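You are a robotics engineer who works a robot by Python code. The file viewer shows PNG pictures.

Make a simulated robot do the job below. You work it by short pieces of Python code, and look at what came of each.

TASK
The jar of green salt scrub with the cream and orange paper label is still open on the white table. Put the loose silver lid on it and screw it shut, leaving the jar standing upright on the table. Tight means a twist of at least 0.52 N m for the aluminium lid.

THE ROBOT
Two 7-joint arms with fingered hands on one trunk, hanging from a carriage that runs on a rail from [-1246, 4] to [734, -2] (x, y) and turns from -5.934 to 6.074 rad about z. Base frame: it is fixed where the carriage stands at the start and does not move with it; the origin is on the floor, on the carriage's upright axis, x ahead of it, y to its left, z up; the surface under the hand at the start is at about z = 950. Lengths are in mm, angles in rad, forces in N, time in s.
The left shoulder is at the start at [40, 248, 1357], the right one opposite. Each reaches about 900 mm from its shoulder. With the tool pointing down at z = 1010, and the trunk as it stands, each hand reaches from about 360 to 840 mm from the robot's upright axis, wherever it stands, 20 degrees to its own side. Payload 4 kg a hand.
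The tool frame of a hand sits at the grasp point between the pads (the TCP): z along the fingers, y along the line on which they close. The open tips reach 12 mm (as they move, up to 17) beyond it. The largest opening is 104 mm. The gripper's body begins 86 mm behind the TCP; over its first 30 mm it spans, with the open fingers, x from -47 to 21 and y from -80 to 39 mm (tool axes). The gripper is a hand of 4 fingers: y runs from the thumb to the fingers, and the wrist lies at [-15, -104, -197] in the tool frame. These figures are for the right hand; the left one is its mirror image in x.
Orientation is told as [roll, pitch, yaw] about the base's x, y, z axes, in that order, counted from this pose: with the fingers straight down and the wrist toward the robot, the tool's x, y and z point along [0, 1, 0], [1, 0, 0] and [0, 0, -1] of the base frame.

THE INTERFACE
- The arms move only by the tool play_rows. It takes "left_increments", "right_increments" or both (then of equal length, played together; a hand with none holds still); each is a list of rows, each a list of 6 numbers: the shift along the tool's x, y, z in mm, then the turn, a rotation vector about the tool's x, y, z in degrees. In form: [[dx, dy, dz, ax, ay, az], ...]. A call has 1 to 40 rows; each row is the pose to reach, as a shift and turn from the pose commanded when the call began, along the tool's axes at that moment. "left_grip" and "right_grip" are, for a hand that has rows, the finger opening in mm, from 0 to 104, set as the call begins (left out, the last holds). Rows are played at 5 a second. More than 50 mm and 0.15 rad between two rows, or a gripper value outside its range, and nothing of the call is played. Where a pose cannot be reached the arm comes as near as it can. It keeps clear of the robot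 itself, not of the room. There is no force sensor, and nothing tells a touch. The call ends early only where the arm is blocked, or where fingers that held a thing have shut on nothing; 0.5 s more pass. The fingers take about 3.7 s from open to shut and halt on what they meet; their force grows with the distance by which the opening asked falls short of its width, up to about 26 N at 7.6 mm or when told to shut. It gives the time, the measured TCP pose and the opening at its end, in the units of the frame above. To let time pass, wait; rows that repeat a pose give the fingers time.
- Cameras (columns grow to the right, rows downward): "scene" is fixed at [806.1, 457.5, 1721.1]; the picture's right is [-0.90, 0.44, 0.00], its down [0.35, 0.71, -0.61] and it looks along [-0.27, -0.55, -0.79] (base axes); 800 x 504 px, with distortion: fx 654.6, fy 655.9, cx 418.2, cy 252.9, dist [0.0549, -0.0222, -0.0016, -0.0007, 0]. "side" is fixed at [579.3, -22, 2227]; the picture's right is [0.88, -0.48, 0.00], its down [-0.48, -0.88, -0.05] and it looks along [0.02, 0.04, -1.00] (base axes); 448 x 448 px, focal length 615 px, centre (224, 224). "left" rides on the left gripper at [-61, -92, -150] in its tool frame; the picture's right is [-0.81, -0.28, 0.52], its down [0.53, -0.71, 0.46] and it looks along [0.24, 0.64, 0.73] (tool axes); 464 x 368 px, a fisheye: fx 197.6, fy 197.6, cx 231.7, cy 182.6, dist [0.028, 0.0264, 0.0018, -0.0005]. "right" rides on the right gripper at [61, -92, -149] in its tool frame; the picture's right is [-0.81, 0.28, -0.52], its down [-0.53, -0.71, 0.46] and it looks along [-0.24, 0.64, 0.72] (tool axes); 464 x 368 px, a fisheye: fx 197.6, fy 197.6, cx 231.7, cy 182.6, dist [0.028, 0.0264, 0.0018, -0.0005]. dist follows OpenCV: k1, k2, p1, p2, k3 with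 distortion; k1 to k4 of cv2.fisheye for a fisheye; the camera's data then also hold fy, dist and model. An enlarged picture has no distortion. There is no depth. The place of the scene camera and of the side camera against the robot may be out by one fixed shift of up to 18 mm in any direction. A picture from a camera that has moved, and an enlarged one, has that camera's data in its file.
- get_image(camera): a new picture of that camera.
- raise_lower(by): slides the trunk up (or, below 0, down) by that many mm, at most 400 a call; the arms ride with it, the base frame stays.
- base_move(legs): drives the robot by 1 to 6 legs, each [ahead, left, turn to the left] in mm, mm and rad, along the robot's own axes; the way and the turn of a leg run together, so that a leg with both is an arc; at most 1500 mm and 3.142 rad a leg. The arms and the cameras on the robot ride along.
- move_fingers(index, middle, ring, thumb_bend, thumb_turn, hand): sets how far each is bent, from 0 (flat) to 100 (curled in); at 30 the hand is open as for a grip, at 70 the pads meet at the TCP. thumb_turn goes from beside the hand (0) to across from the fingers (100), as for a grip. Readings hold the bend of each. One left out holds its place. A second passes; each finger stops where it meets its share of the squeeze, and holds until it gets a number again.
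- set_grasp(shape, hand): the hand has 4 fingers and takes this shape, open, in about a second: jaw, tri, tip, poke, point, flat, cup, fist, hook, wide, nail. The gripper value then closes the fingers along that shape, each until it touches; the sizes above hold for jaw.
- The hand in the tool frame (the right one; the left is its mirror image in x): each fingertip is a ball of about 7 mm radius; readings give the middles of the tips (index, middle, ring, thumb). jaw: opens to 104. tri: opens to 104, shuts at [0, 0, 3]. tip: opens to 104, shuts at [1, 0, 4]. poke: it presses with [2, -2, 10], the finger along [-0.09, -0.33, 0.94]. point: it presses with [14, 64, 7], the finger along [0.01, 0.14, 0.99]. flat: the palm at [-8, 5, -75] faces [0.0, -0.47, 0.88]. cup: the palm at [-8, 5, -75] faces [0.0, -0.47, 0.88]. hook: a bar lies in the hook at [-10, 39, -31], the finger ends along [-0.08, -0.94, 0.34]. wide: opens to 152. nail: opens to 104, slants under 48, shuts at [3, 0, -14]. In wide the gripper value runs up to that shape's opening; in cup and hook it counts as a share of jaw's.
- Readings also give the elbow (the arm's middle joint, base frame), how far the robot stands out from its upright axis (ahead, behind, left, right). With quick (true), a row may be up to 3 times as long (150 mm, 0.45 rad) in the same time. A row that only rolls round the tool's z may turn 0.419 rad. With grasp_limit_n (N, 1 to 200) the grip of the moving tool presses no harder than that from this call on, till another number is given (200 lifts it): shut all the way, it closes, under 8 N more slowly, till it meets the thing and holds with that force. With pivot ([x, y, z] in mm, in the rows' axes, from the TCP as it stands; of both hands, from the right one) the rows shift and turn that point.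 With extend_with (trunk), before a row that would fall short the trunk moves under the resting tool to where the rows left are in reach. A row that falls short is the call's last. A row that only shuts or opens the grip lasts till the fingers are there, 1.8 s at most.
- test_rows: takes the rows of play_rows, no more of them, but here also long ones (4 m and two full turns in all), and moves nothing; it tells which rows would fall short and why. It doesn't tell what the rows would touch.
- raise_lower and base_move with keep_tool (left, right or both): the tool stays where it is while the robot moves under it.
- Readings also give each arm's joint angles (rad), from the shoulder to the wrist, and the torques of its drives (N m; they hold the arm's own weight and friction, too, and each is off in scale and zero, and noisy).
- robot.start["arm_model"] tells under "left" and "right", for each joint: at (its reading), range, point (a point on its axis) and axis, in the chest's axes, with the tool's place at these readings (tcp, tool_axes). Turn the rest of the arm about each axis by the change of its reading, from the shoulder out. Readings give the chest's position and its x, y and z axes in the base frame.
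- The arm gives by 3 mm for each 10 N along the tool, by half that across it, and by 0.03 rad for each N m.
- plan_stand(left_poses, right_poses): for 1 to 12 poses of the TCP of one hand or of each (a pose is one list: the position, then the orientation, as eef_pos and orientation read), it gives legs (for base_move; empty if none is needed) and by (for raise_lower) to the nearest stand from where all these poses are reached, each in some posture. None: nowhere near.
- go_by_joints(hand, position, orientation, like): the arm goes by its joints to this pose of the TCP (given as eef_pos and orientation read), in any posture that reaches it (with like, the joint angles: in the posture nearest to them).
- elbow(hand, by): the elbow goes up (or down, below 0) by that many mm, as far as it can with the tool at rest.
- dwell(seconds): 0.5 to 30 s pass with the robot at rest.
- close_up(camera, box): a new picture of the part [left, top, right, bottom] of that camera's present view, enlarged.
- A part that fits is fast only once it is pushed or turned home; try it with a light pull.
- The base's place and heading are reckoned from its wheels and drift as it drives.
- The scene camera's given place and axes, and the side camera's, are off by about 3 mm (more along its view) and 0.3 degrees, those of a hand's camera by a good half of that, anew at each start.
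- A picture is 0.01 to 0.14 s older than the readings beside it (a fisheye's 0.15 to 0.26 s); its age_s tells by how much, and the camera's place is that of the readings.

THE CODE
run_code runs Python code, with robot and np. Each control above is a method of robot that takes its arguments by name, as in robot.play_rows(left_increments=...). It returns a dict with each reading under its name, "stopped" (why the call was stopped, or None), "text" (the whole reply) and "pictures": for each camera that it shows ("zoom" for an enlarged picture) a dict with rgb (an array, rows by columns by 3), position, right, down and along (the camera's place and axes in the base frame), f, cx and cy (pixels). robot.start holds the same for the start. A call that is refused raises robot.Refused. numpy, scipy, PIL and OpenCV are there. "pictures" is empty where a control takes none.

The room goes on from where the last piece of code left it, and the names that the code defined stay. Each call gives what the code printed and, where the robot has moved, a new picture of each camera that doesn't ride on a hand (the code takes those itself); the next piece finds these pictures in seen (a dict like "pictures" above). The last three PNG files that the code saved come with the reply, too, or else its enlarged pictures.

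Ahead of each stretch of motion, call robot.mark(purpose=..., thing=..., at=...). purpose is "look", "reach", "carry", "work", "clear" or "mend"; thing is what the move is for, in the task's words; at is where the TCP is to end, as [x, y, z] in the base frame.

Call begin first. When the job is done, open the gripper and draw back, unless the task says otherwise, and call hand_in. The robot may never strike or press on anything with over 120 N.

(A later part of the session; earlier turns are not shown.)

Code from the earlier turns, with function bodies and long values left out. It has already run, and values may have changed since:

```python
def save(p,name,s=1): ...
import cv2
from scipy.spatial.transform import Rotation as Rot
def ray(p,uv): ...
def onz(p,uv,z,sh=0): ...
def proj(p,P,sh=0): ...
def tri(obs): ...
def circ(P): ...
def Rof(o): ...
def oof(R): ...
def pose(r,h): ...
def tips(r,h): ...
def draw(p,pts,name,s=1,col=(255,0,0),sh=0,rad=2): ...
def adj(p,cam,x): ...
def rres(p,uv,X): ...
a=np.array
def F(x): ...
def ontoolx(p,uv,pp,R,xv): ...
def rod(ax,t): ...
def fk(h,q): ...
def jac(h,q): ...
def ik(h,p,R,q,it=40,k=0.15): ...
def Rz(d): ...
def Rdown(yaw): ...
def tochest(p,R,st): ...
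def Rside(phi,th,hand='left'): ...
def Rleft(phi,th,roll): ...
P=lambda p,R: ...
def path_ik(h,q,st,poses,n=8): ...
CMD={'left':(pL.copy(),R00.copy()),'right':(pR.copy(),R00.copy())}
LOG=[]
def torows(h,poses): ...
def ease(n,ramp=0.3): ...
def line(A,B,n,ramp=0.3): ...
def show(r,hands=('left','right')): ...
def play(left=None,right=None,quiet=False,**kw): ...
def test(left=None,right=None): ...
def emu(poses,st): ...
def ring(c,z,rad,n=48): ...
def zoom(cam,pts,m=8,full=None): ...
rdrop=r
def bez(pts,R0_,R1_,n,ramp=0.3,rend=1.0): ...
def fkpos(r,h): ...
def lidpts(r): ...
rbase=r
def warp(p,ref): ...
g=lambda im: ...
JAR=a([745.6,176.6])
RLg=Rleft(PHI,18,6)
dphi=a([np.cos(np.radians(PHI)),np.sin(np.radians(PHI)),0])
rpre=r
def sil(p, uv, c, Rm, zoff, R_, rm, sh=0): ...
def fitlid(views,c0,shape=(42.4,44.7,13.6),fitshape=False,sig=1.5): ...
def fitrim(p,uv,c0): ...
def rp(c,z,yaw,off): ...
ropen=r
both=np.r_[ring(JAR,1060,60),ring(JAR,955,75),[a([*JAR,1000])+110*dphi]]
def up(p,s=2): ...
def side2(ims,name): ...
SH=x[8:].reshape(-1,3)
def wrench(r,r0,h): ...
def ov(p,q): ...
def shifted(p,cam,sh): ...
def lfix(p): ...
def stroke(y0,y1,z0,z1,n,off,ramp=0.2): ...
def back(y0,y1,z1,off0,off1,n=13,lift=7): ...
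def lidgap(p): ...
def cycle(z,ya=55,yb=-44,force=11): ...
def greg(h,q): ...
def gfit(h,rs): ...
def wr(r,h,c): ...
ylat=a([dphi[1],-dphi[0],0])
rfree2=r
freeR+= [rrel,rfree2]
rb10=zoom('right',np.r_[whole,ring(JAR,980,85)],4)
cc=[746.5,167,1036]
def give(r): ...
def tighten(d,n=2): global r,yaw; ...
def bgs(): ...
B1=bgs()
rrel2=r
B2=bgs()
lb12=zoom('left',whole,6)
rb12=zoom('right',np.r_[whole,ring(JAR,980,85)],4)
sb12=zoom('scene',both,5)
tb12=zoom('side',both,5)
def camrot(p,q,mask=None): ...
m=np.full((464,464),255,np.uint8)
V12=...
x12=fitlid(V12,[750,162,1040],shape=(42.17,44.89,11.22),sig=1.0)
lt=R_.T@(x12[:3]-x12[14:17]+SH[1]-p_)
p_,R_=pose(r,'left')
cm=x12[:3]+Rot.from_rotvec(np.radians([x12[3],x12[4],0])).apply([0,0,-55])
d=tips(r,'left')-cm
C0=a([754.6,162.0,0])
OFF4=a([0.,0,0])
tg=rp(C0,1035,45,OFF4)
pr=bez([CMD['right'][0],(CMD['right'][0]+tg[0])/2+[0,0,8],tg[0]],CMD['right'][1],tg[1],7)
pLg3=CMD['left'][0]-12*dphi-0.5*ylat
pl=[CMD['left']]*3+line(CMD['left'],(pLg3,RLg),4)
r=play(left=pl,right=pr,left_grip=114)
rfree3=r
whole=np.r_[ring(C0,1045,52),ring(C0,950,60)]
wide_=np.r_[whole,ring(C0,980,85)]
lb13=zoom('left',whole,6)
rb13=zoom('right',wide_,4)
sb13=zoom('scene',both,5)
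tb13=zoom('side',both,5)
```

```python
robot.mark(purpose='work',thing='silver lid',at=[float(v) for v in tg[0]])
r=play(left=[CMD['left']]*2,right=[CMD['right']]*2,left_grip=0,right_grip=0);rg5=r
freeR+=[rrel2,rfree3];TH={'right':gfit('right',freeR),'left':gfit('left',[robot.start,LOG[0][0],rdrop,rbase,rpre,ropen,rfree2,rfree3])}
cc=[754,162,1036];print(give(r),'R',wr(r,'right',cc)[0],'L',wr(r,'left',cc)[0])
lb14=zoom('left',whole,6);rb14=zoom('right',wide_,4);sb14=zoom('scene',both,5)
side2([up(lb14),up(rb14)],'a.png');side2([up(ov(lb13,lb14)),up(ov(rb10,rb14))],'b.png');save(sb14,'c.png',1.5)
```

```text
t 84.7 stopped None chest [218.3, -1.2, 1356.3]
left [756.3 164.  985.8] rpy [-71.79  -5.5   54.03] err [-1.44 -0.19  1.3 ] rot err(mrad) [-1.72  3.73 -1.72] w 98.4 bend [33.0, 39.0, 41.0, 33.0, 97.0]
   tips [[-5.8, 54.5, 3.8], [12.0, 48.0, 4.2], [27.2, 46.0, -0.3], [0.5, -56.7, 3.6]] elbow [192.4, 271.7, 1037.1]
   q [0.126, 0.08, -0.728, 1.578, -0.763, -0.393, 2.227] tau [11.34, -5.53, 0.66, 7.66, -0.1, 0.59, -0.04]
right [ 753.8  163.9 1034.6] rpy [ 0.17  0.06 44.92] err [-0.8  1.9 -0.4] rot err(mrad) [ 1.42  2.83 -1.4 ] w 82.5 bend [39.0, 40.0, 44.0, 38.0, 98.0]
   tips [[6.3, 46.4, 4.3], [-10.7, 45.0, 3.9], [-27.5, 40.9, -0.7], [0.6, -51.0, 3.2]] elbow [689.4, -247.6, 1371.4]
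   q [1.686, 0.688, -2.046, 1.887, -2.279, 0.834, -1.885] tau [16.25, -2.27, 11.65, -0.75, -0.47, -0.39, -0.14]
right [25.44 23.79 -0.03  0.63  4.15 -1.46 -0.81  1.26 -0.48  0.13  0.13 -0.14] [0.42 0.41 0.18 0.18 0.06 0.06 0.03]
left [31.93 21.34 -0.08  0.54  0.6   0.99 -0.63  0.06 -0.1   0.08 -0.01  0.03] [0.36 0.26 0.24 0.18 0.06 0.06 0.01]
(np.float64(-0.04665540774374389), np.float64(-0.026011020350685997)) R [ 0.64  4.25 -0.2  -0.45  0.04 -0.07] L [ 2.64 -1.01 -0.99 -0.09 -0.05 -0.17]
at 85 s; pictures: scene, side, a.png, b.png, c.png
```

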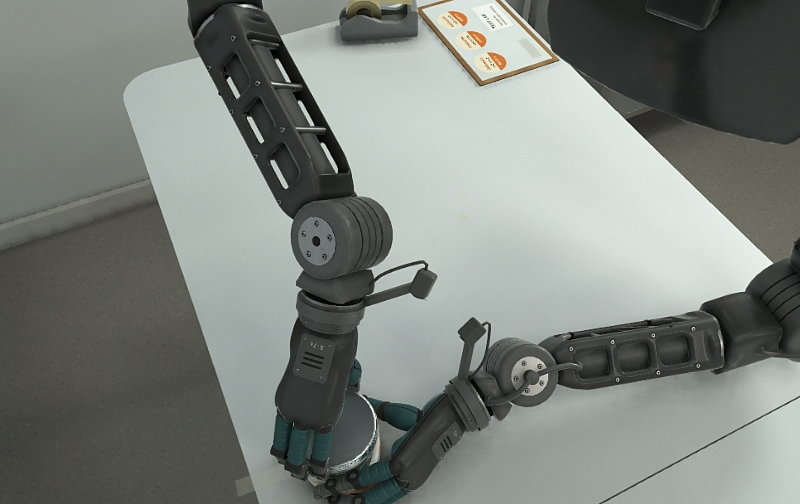

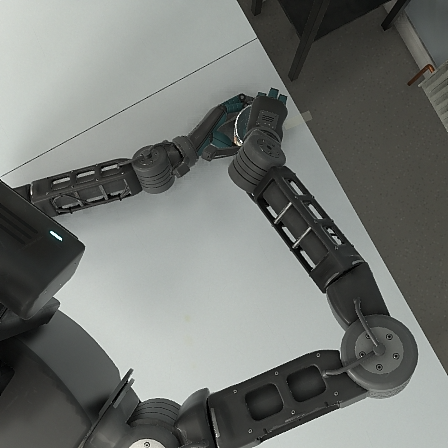

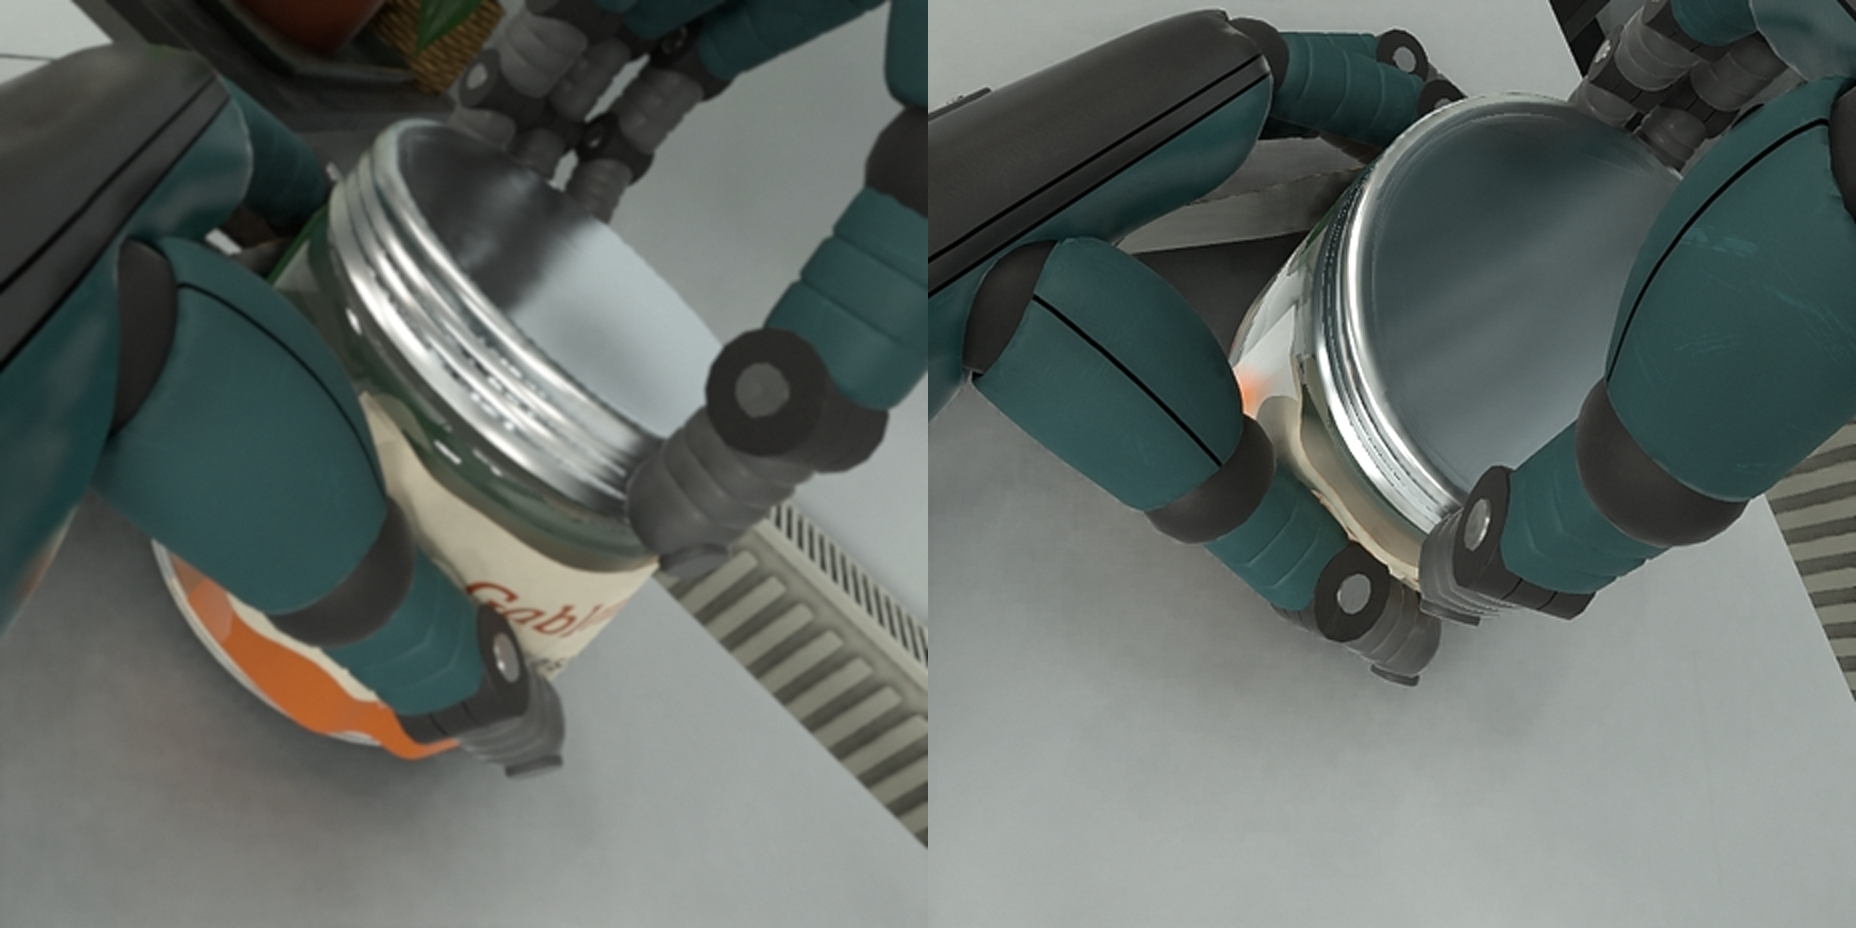

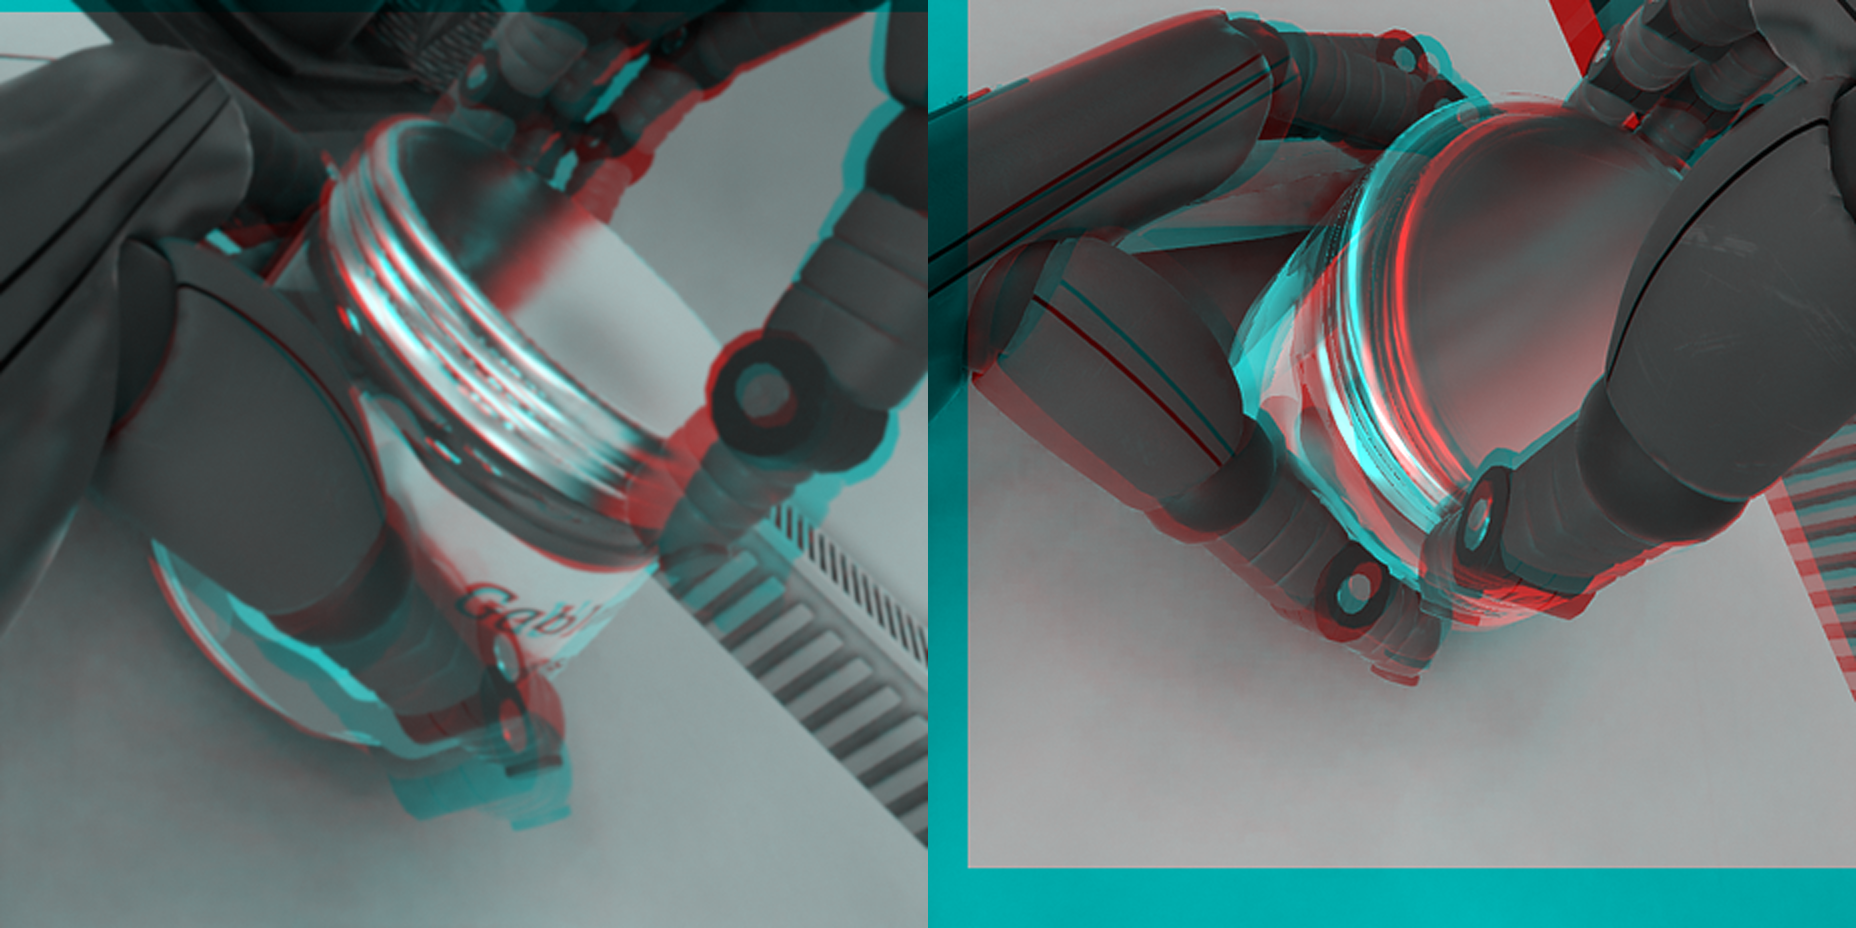

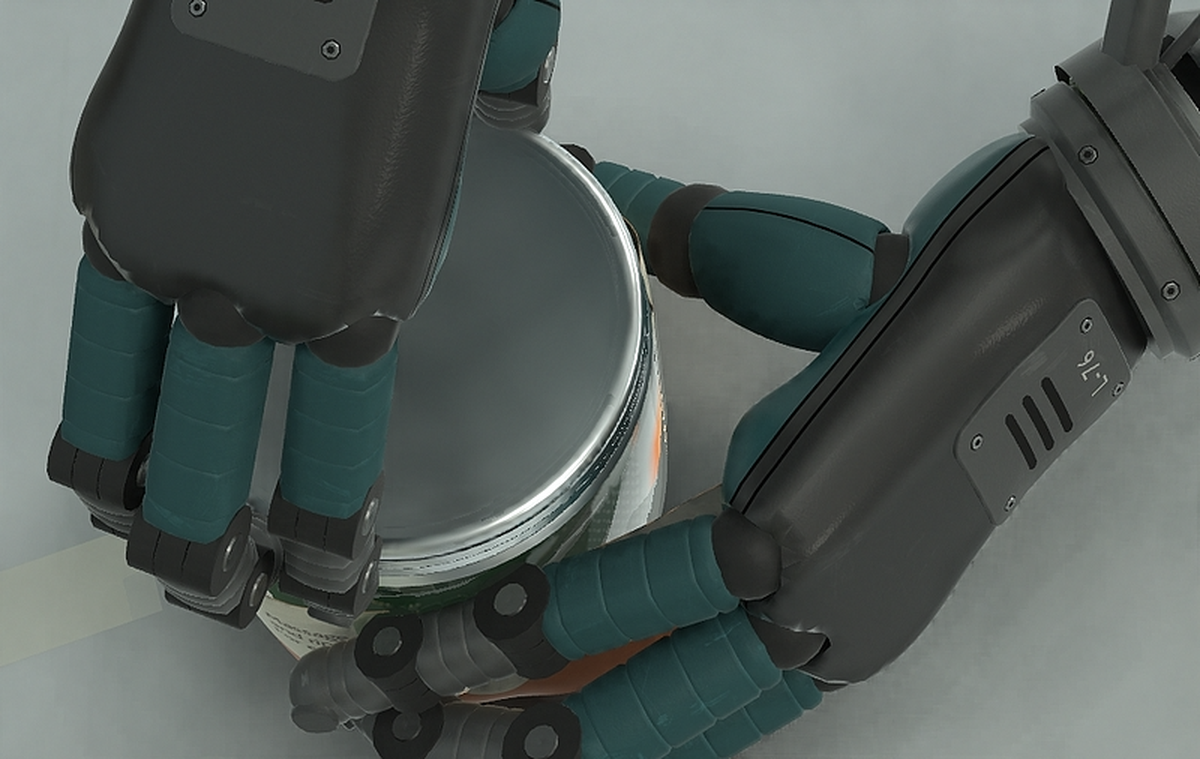

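```python
OFF3=a([-1.,-2.5,0]);C0=CMD['right'][0]+Rdown(45)@OFF3;yaw=45
for d,n in ((14,3),(6,2),(6,2)):
    if tighten(d,n)>0.8 or r['stopped'] or r['right_grip_width']<78: break
show(r);B3=bgs();rload2=r
lb15=zoom('left',whole,6);rb15=zoom('right',wide_,4);sb15=zoom('scene',both,5)
side2([up(lb15),up(rb15)],'a.png');side2([up(ov(lb14,lb15)),up(ov(rb14,rb15))],'b.png');save(sb15,'c.png',1.5)
```

```text
31 give R 0.73 L 0.60 R [-2.46  0.18  0.59  0.03  0.12 -0.61] L [ 2.48 -1.75 -2.65  0.04 -0.32  0.57] 82.9 98.3 None
25 give R 0.82 L 0.70 R [-0.96 -0.39 -0.97  0.06  0.05 -0.71] L [ 0.8   0.4  -2.42  0.18  0.05  0.58] 81.5 98.3 None
19 give R 0.91 L 0.93 R [-1.13  1.16 -0.09 -0.74  0.15 -1.26] L [ 1.97  1.71 -4.49  0.12 -0.57  0.62] 81.9 98.3 None
t 87.5 stopped None chest [218.6, -1.1, 1356.3]
left [755.6 162.3 985. ] rpy [-71.68  -5.16  52.37] err [-2.14 -1.89  0.5 ] rot err(mrad) [ -5.28   8.94 -30.54] w 98.3 bend [34.0, 40.0, 41.0, 35.0, 98.0]
   tips [[-5.5, 52.5, 4.7], [9.8, 46.5, 3.7], [27.2, 46.0, -0.3], [0.6, -55.8, 2.1]] elbow [193.5, 284.7, 1037.9]
   q [0.15, 0.108, -0.75, 1.58, -0.709, -0.386, 2.215] tau [10.51, -2.94, 3.06, 5.71, -0.37, -0.64, -0.06]
right [ 753.9  162.  1034.1] rpy [ 0.11 -0.46 20.57] err [-1.68  0.72 -0.61] rot err(mrad) [ 4.59 -6.85 27.4 ] w 81.9 bend [40.0, 39.0, 43.0, 38.0, 98.0]
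   tips [[7.4, 45.0, 4.4], [-9.9, 47.1, 4.5], [-27.7, 43.1, -0.5], [0.8, -49.8, 3.6]] elbow [692.5, -219.8, 1362.6]
   q [1.634, 0.6, -1.984, 1.885, -2.346, 1.171, -1.464] tau [15.28, -0.43, 10.12, -0.95, 0.36, 1.09, 0.51]
at 90 s; pictures: scene, side, a.png, b.png, c.png
```

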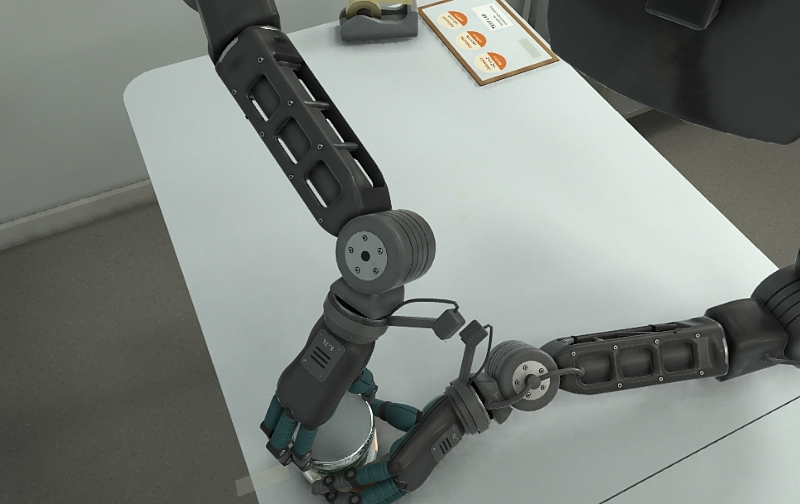

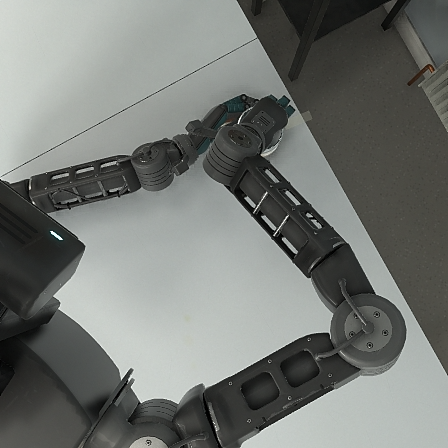

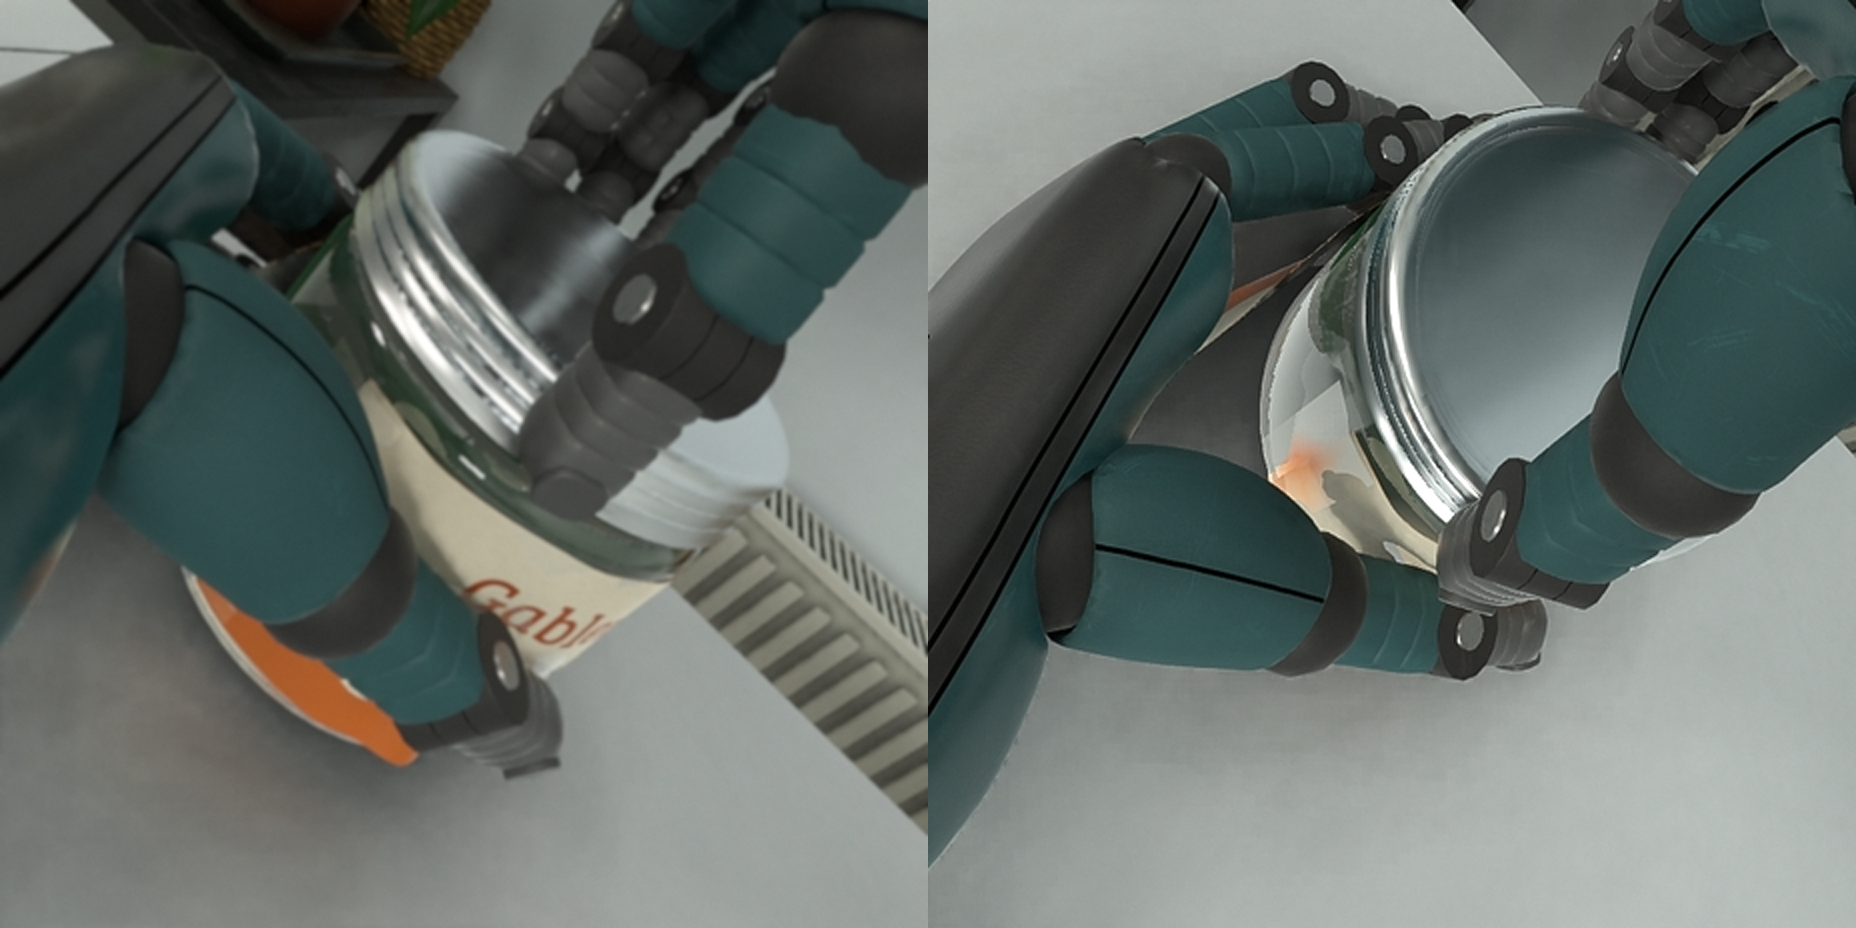

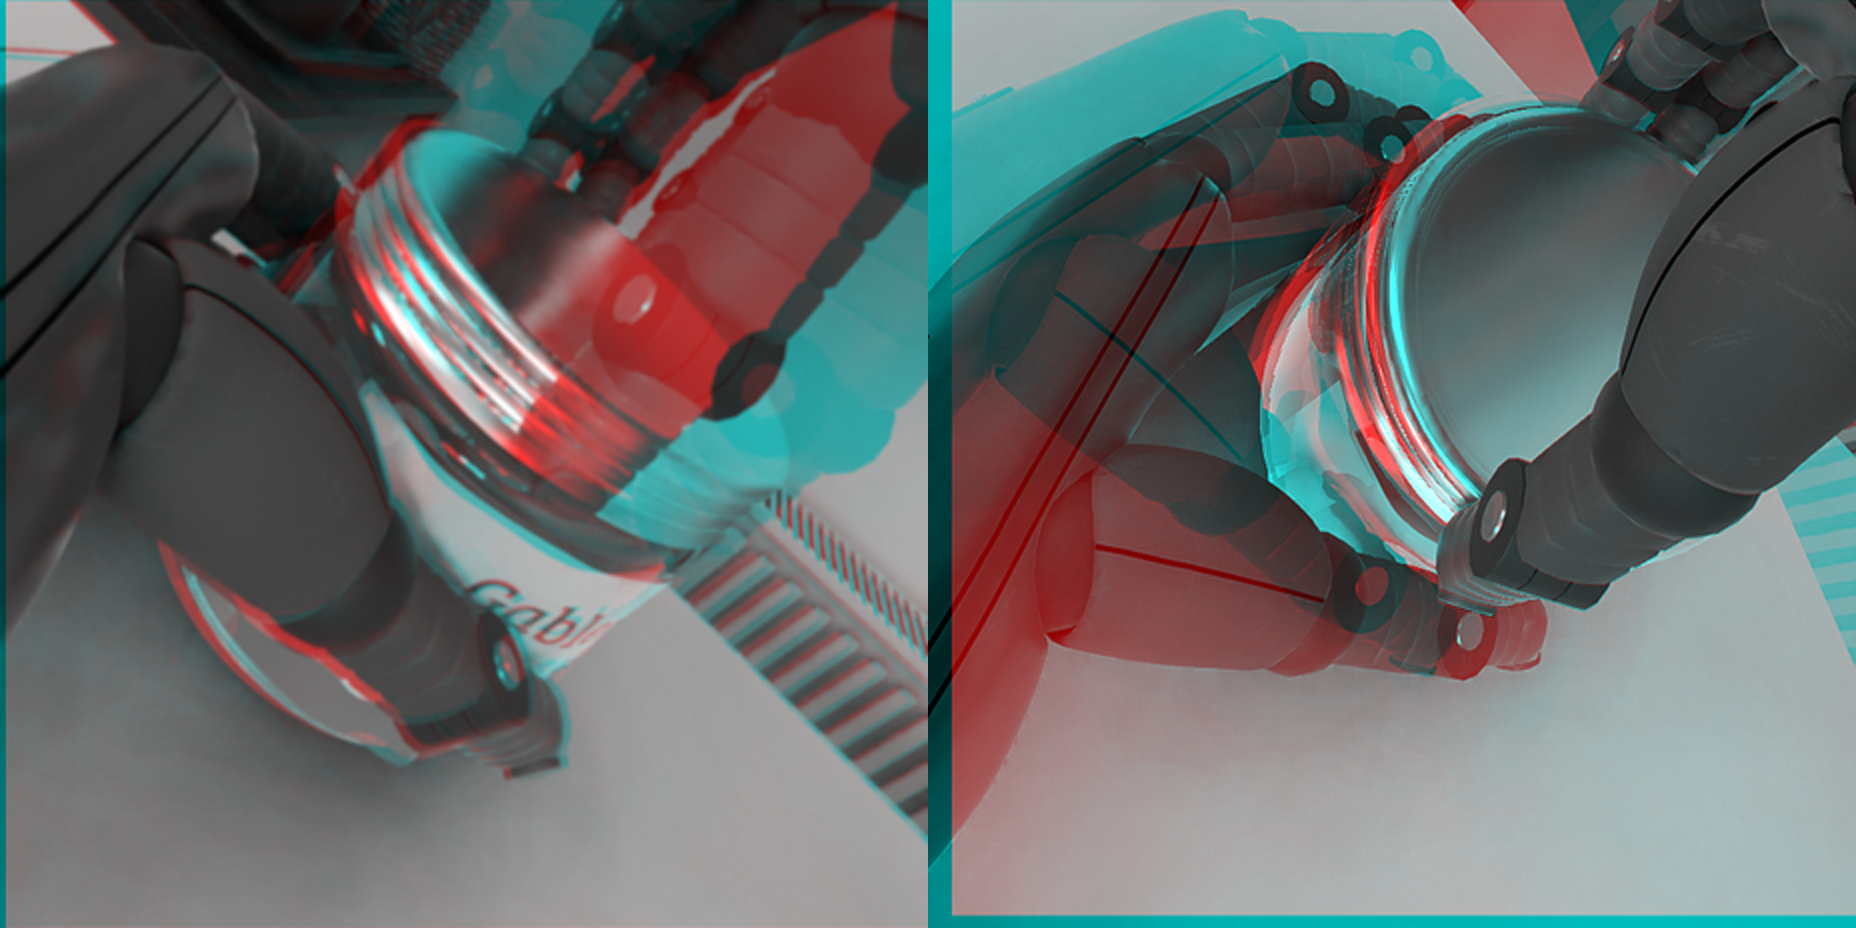

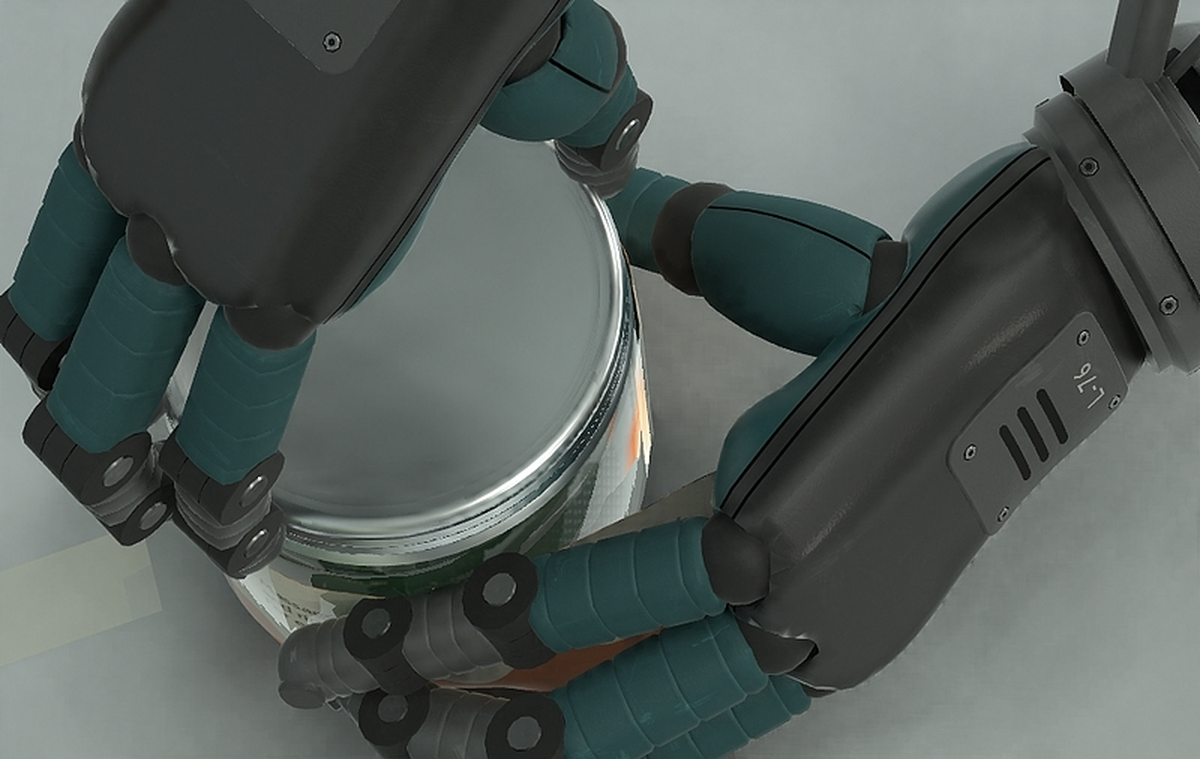

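```python
pr0=CMD['right'][0];pl0=CMD['left'][0]
endR=pr0+[-25,-110,130];endL=pl0+115*dphi+[0,25,105]
pr=bez([pr0,pr0+[0,0,100],endR],CMD['right'][1],CMD['right'][1],10);pr=pr+[pr[-1]]*5
pl=[CMD['left']]*6+bez([pl0,pl0+55*dphi+[0,0,35],endL],RLg,RLg,9)
assert 'every row' in test(left=pl,right=pr)
robot.mark(purpose='clear',thing='silver lid and jar',at=[float(v) for v in endR])
r=play(right=[CMD['right']],right_grip=104,quiet=True);print(give(r),r['right_grip_width'],r['right_fingertips'])
B4=bgs()
assert not r['stopped']
r=play(left=pl,right=pr,left_grip=135)
print('spring-back left',camrot(B3[0],B4[0]),'right',camrot(B3[1],B4[1],m))
fin=np.r_[ring(C0,1045,55),ring(C0,950,85)]
side2([up(zoom('left',fin,4)),up(zoom('right',fin,4))],'a.png');side2([up(zoom('scene',fin,4),1.5),up(zoom('side',fin,4),1.5)],'b.png')
```

```text
every row is in reach
left fingertips at the last pose, as now bent (base frame): [[697.0, 291.0, 1099.0], [689.0, 291.0, 1083.0], [683.0, 297.0, 1069.0], [630.0, 207.0, 1083.0]]
right fingertips at the last pose, as now bent (base frame): [[771.0, 72.0, 1160.0], [778.0, 57.0, 1160.0], [779.0, 40.0, 1164.0], [681.0, 36.0, 1161.0]]
(np.float64(-0.05375192481809243), np.float64(0.040722332789219155)) 96.4 [[5.7, 57.9, 3.4], [-11.3, 60.1, 3.5], [-27.6, 60.2, -0.1], [-0.3, -59.0, 1.9]]
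t 98.4 stopped None chest [218.4, -1.1, 1356.5]
left [ 660.7  252.7 1089.1] rpy [-71.73  -5.56  54.03] err [-1.7 -0.8 -0.4] rot err(mrad) [-0.32  3.94 -1.62] w 135.2 bend [21.0, 21.0, 20.0, 0.0, 100.0]
   tips [[-5.3, 74.3, -6.7], [10.6, 75.8, -5.9], [28.1, 75.6, -9.7], [0.5, -75.5, -7.5]] elbow [114.1, 402.2, 1074.5]
   q [0.101, 0.565, -0.707, 2.136, -0.351, -0.621, 2.143] tau [9.71, 1.02, 4.52, 6.66, -0.37, 0.65, 0.0]
right [ 729.2   52.4 1164.2] rpy [ 0.   -0.17 18.91] err [-1.38  1.12 -0.51] rot err(mrad) [ 0.97 -2.84 -1.61] w 95.9 bend [31.0, 30.0, 30.0, 34.0, 97.0]
   tips [[5.9, 57.1, 2.1], [-11.3, 60.1, 3.5], [-27.6, 60.2, -0.1], [-0.3, -59.0, 1.9]] elbow [654.9, -345.5, 1413.4]
   q [1.911, 1.004, -1.911, 2.283, -2.122, 1.333, -1.623] tau [11.83, -3.62, 10.07, -1.61, -0.58, 0.1, -0.15]
spring-back left (array([ -1.78,   1.49, -24.82]), np.int64(116), np.float64(0.7327529268662686)) right (array([ 2.24, -2.8 , 25.48]), np.int64(158), np.float64(0.46479928707910034))
at 101 s; pictures: scene, side, a.png, b.png
```

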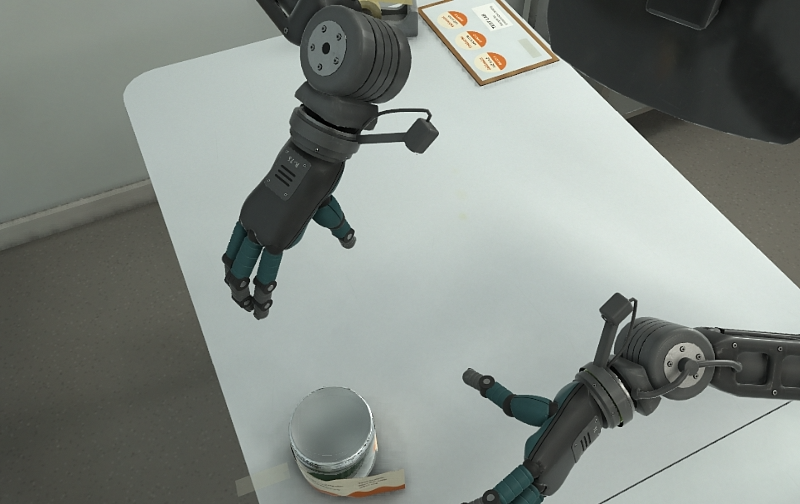

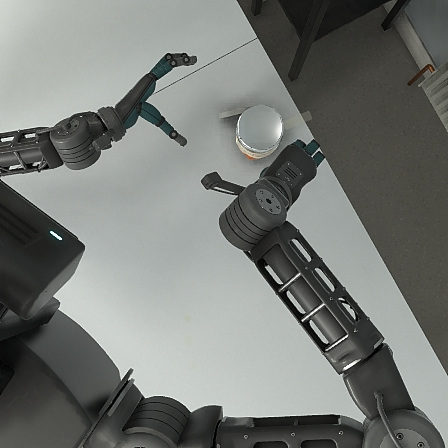

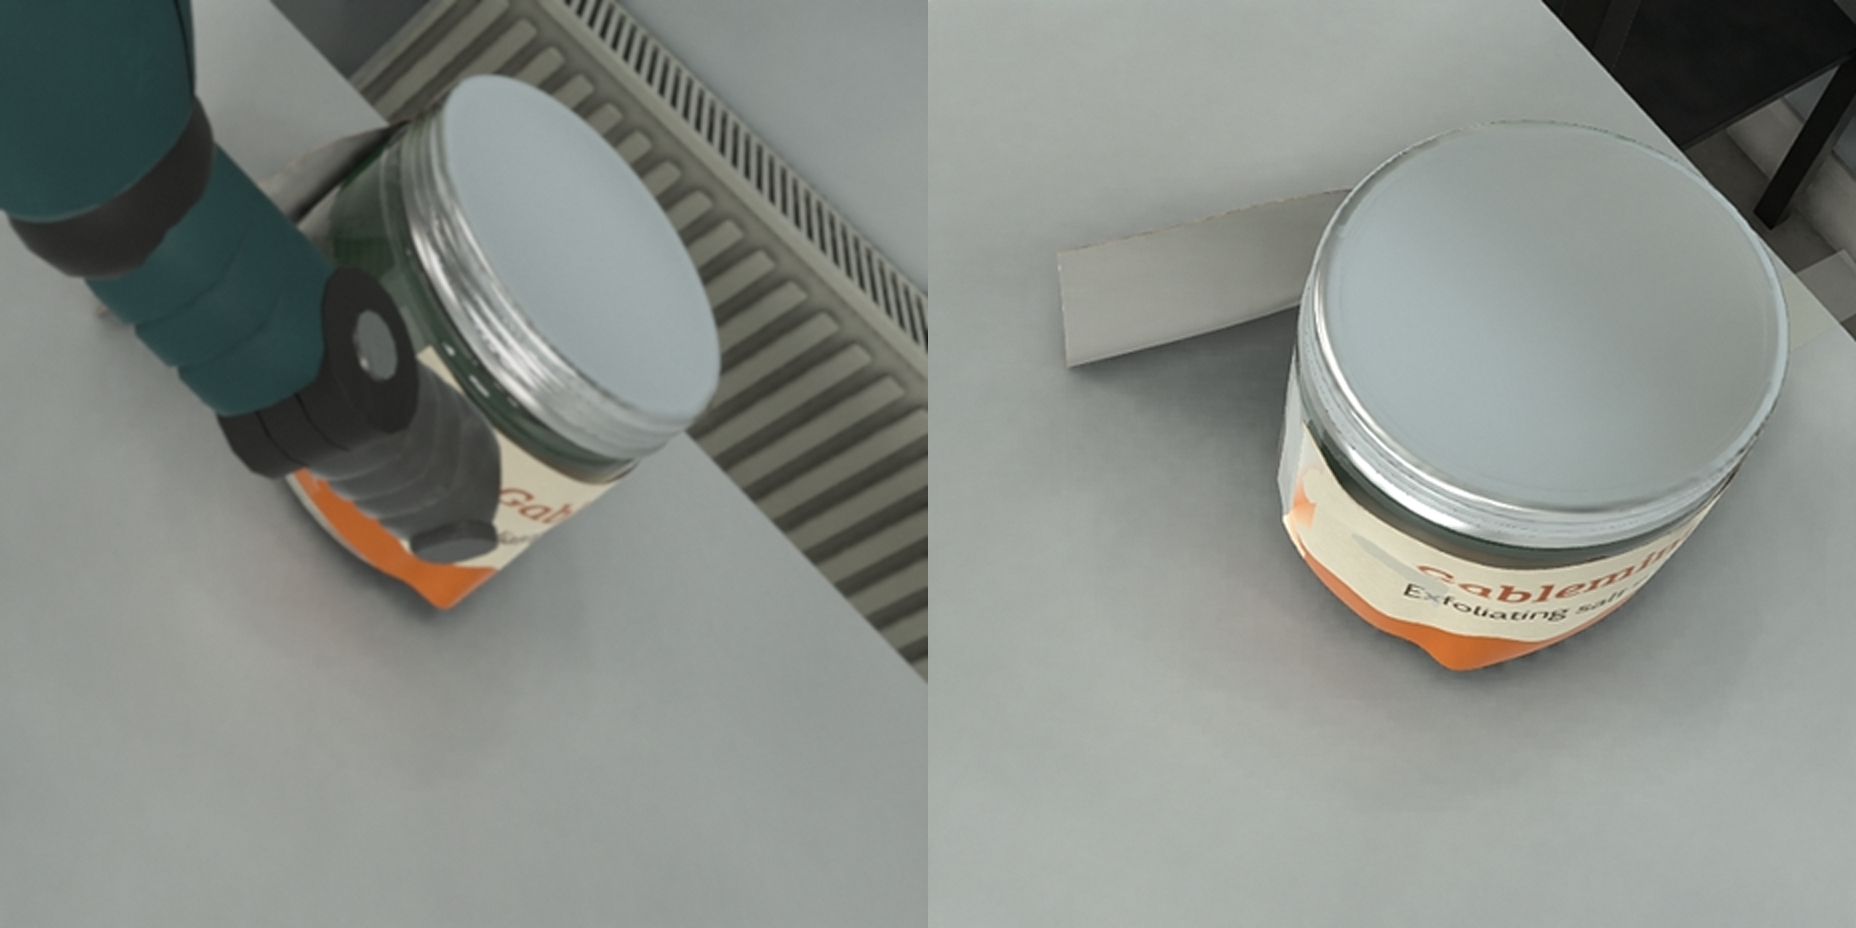

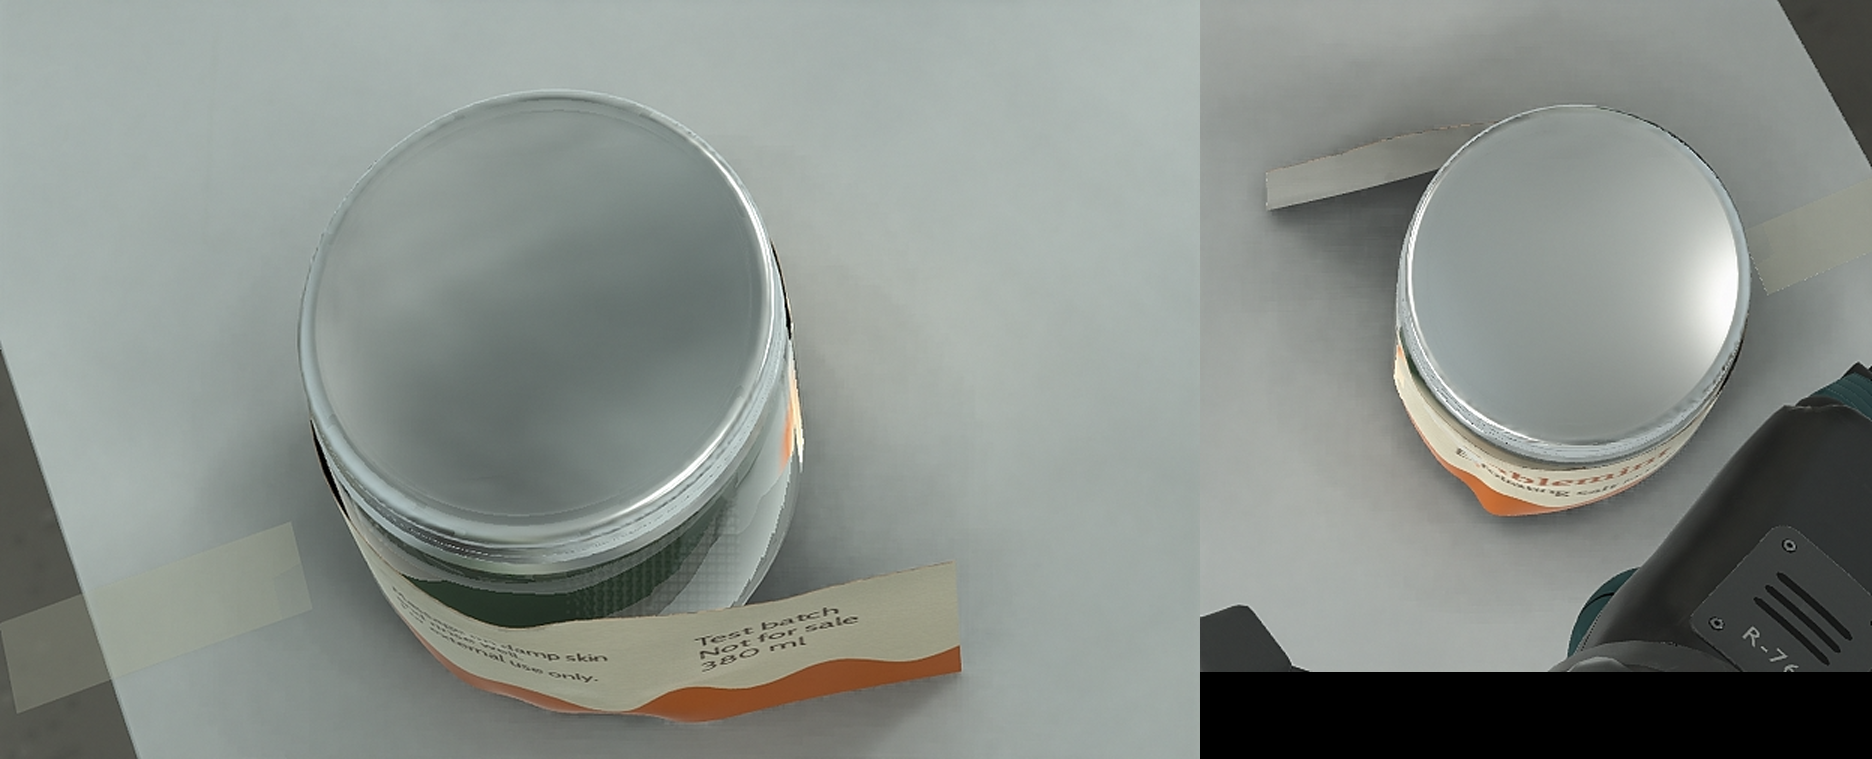

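Request:
hand_in()

```text
Handed in.
```

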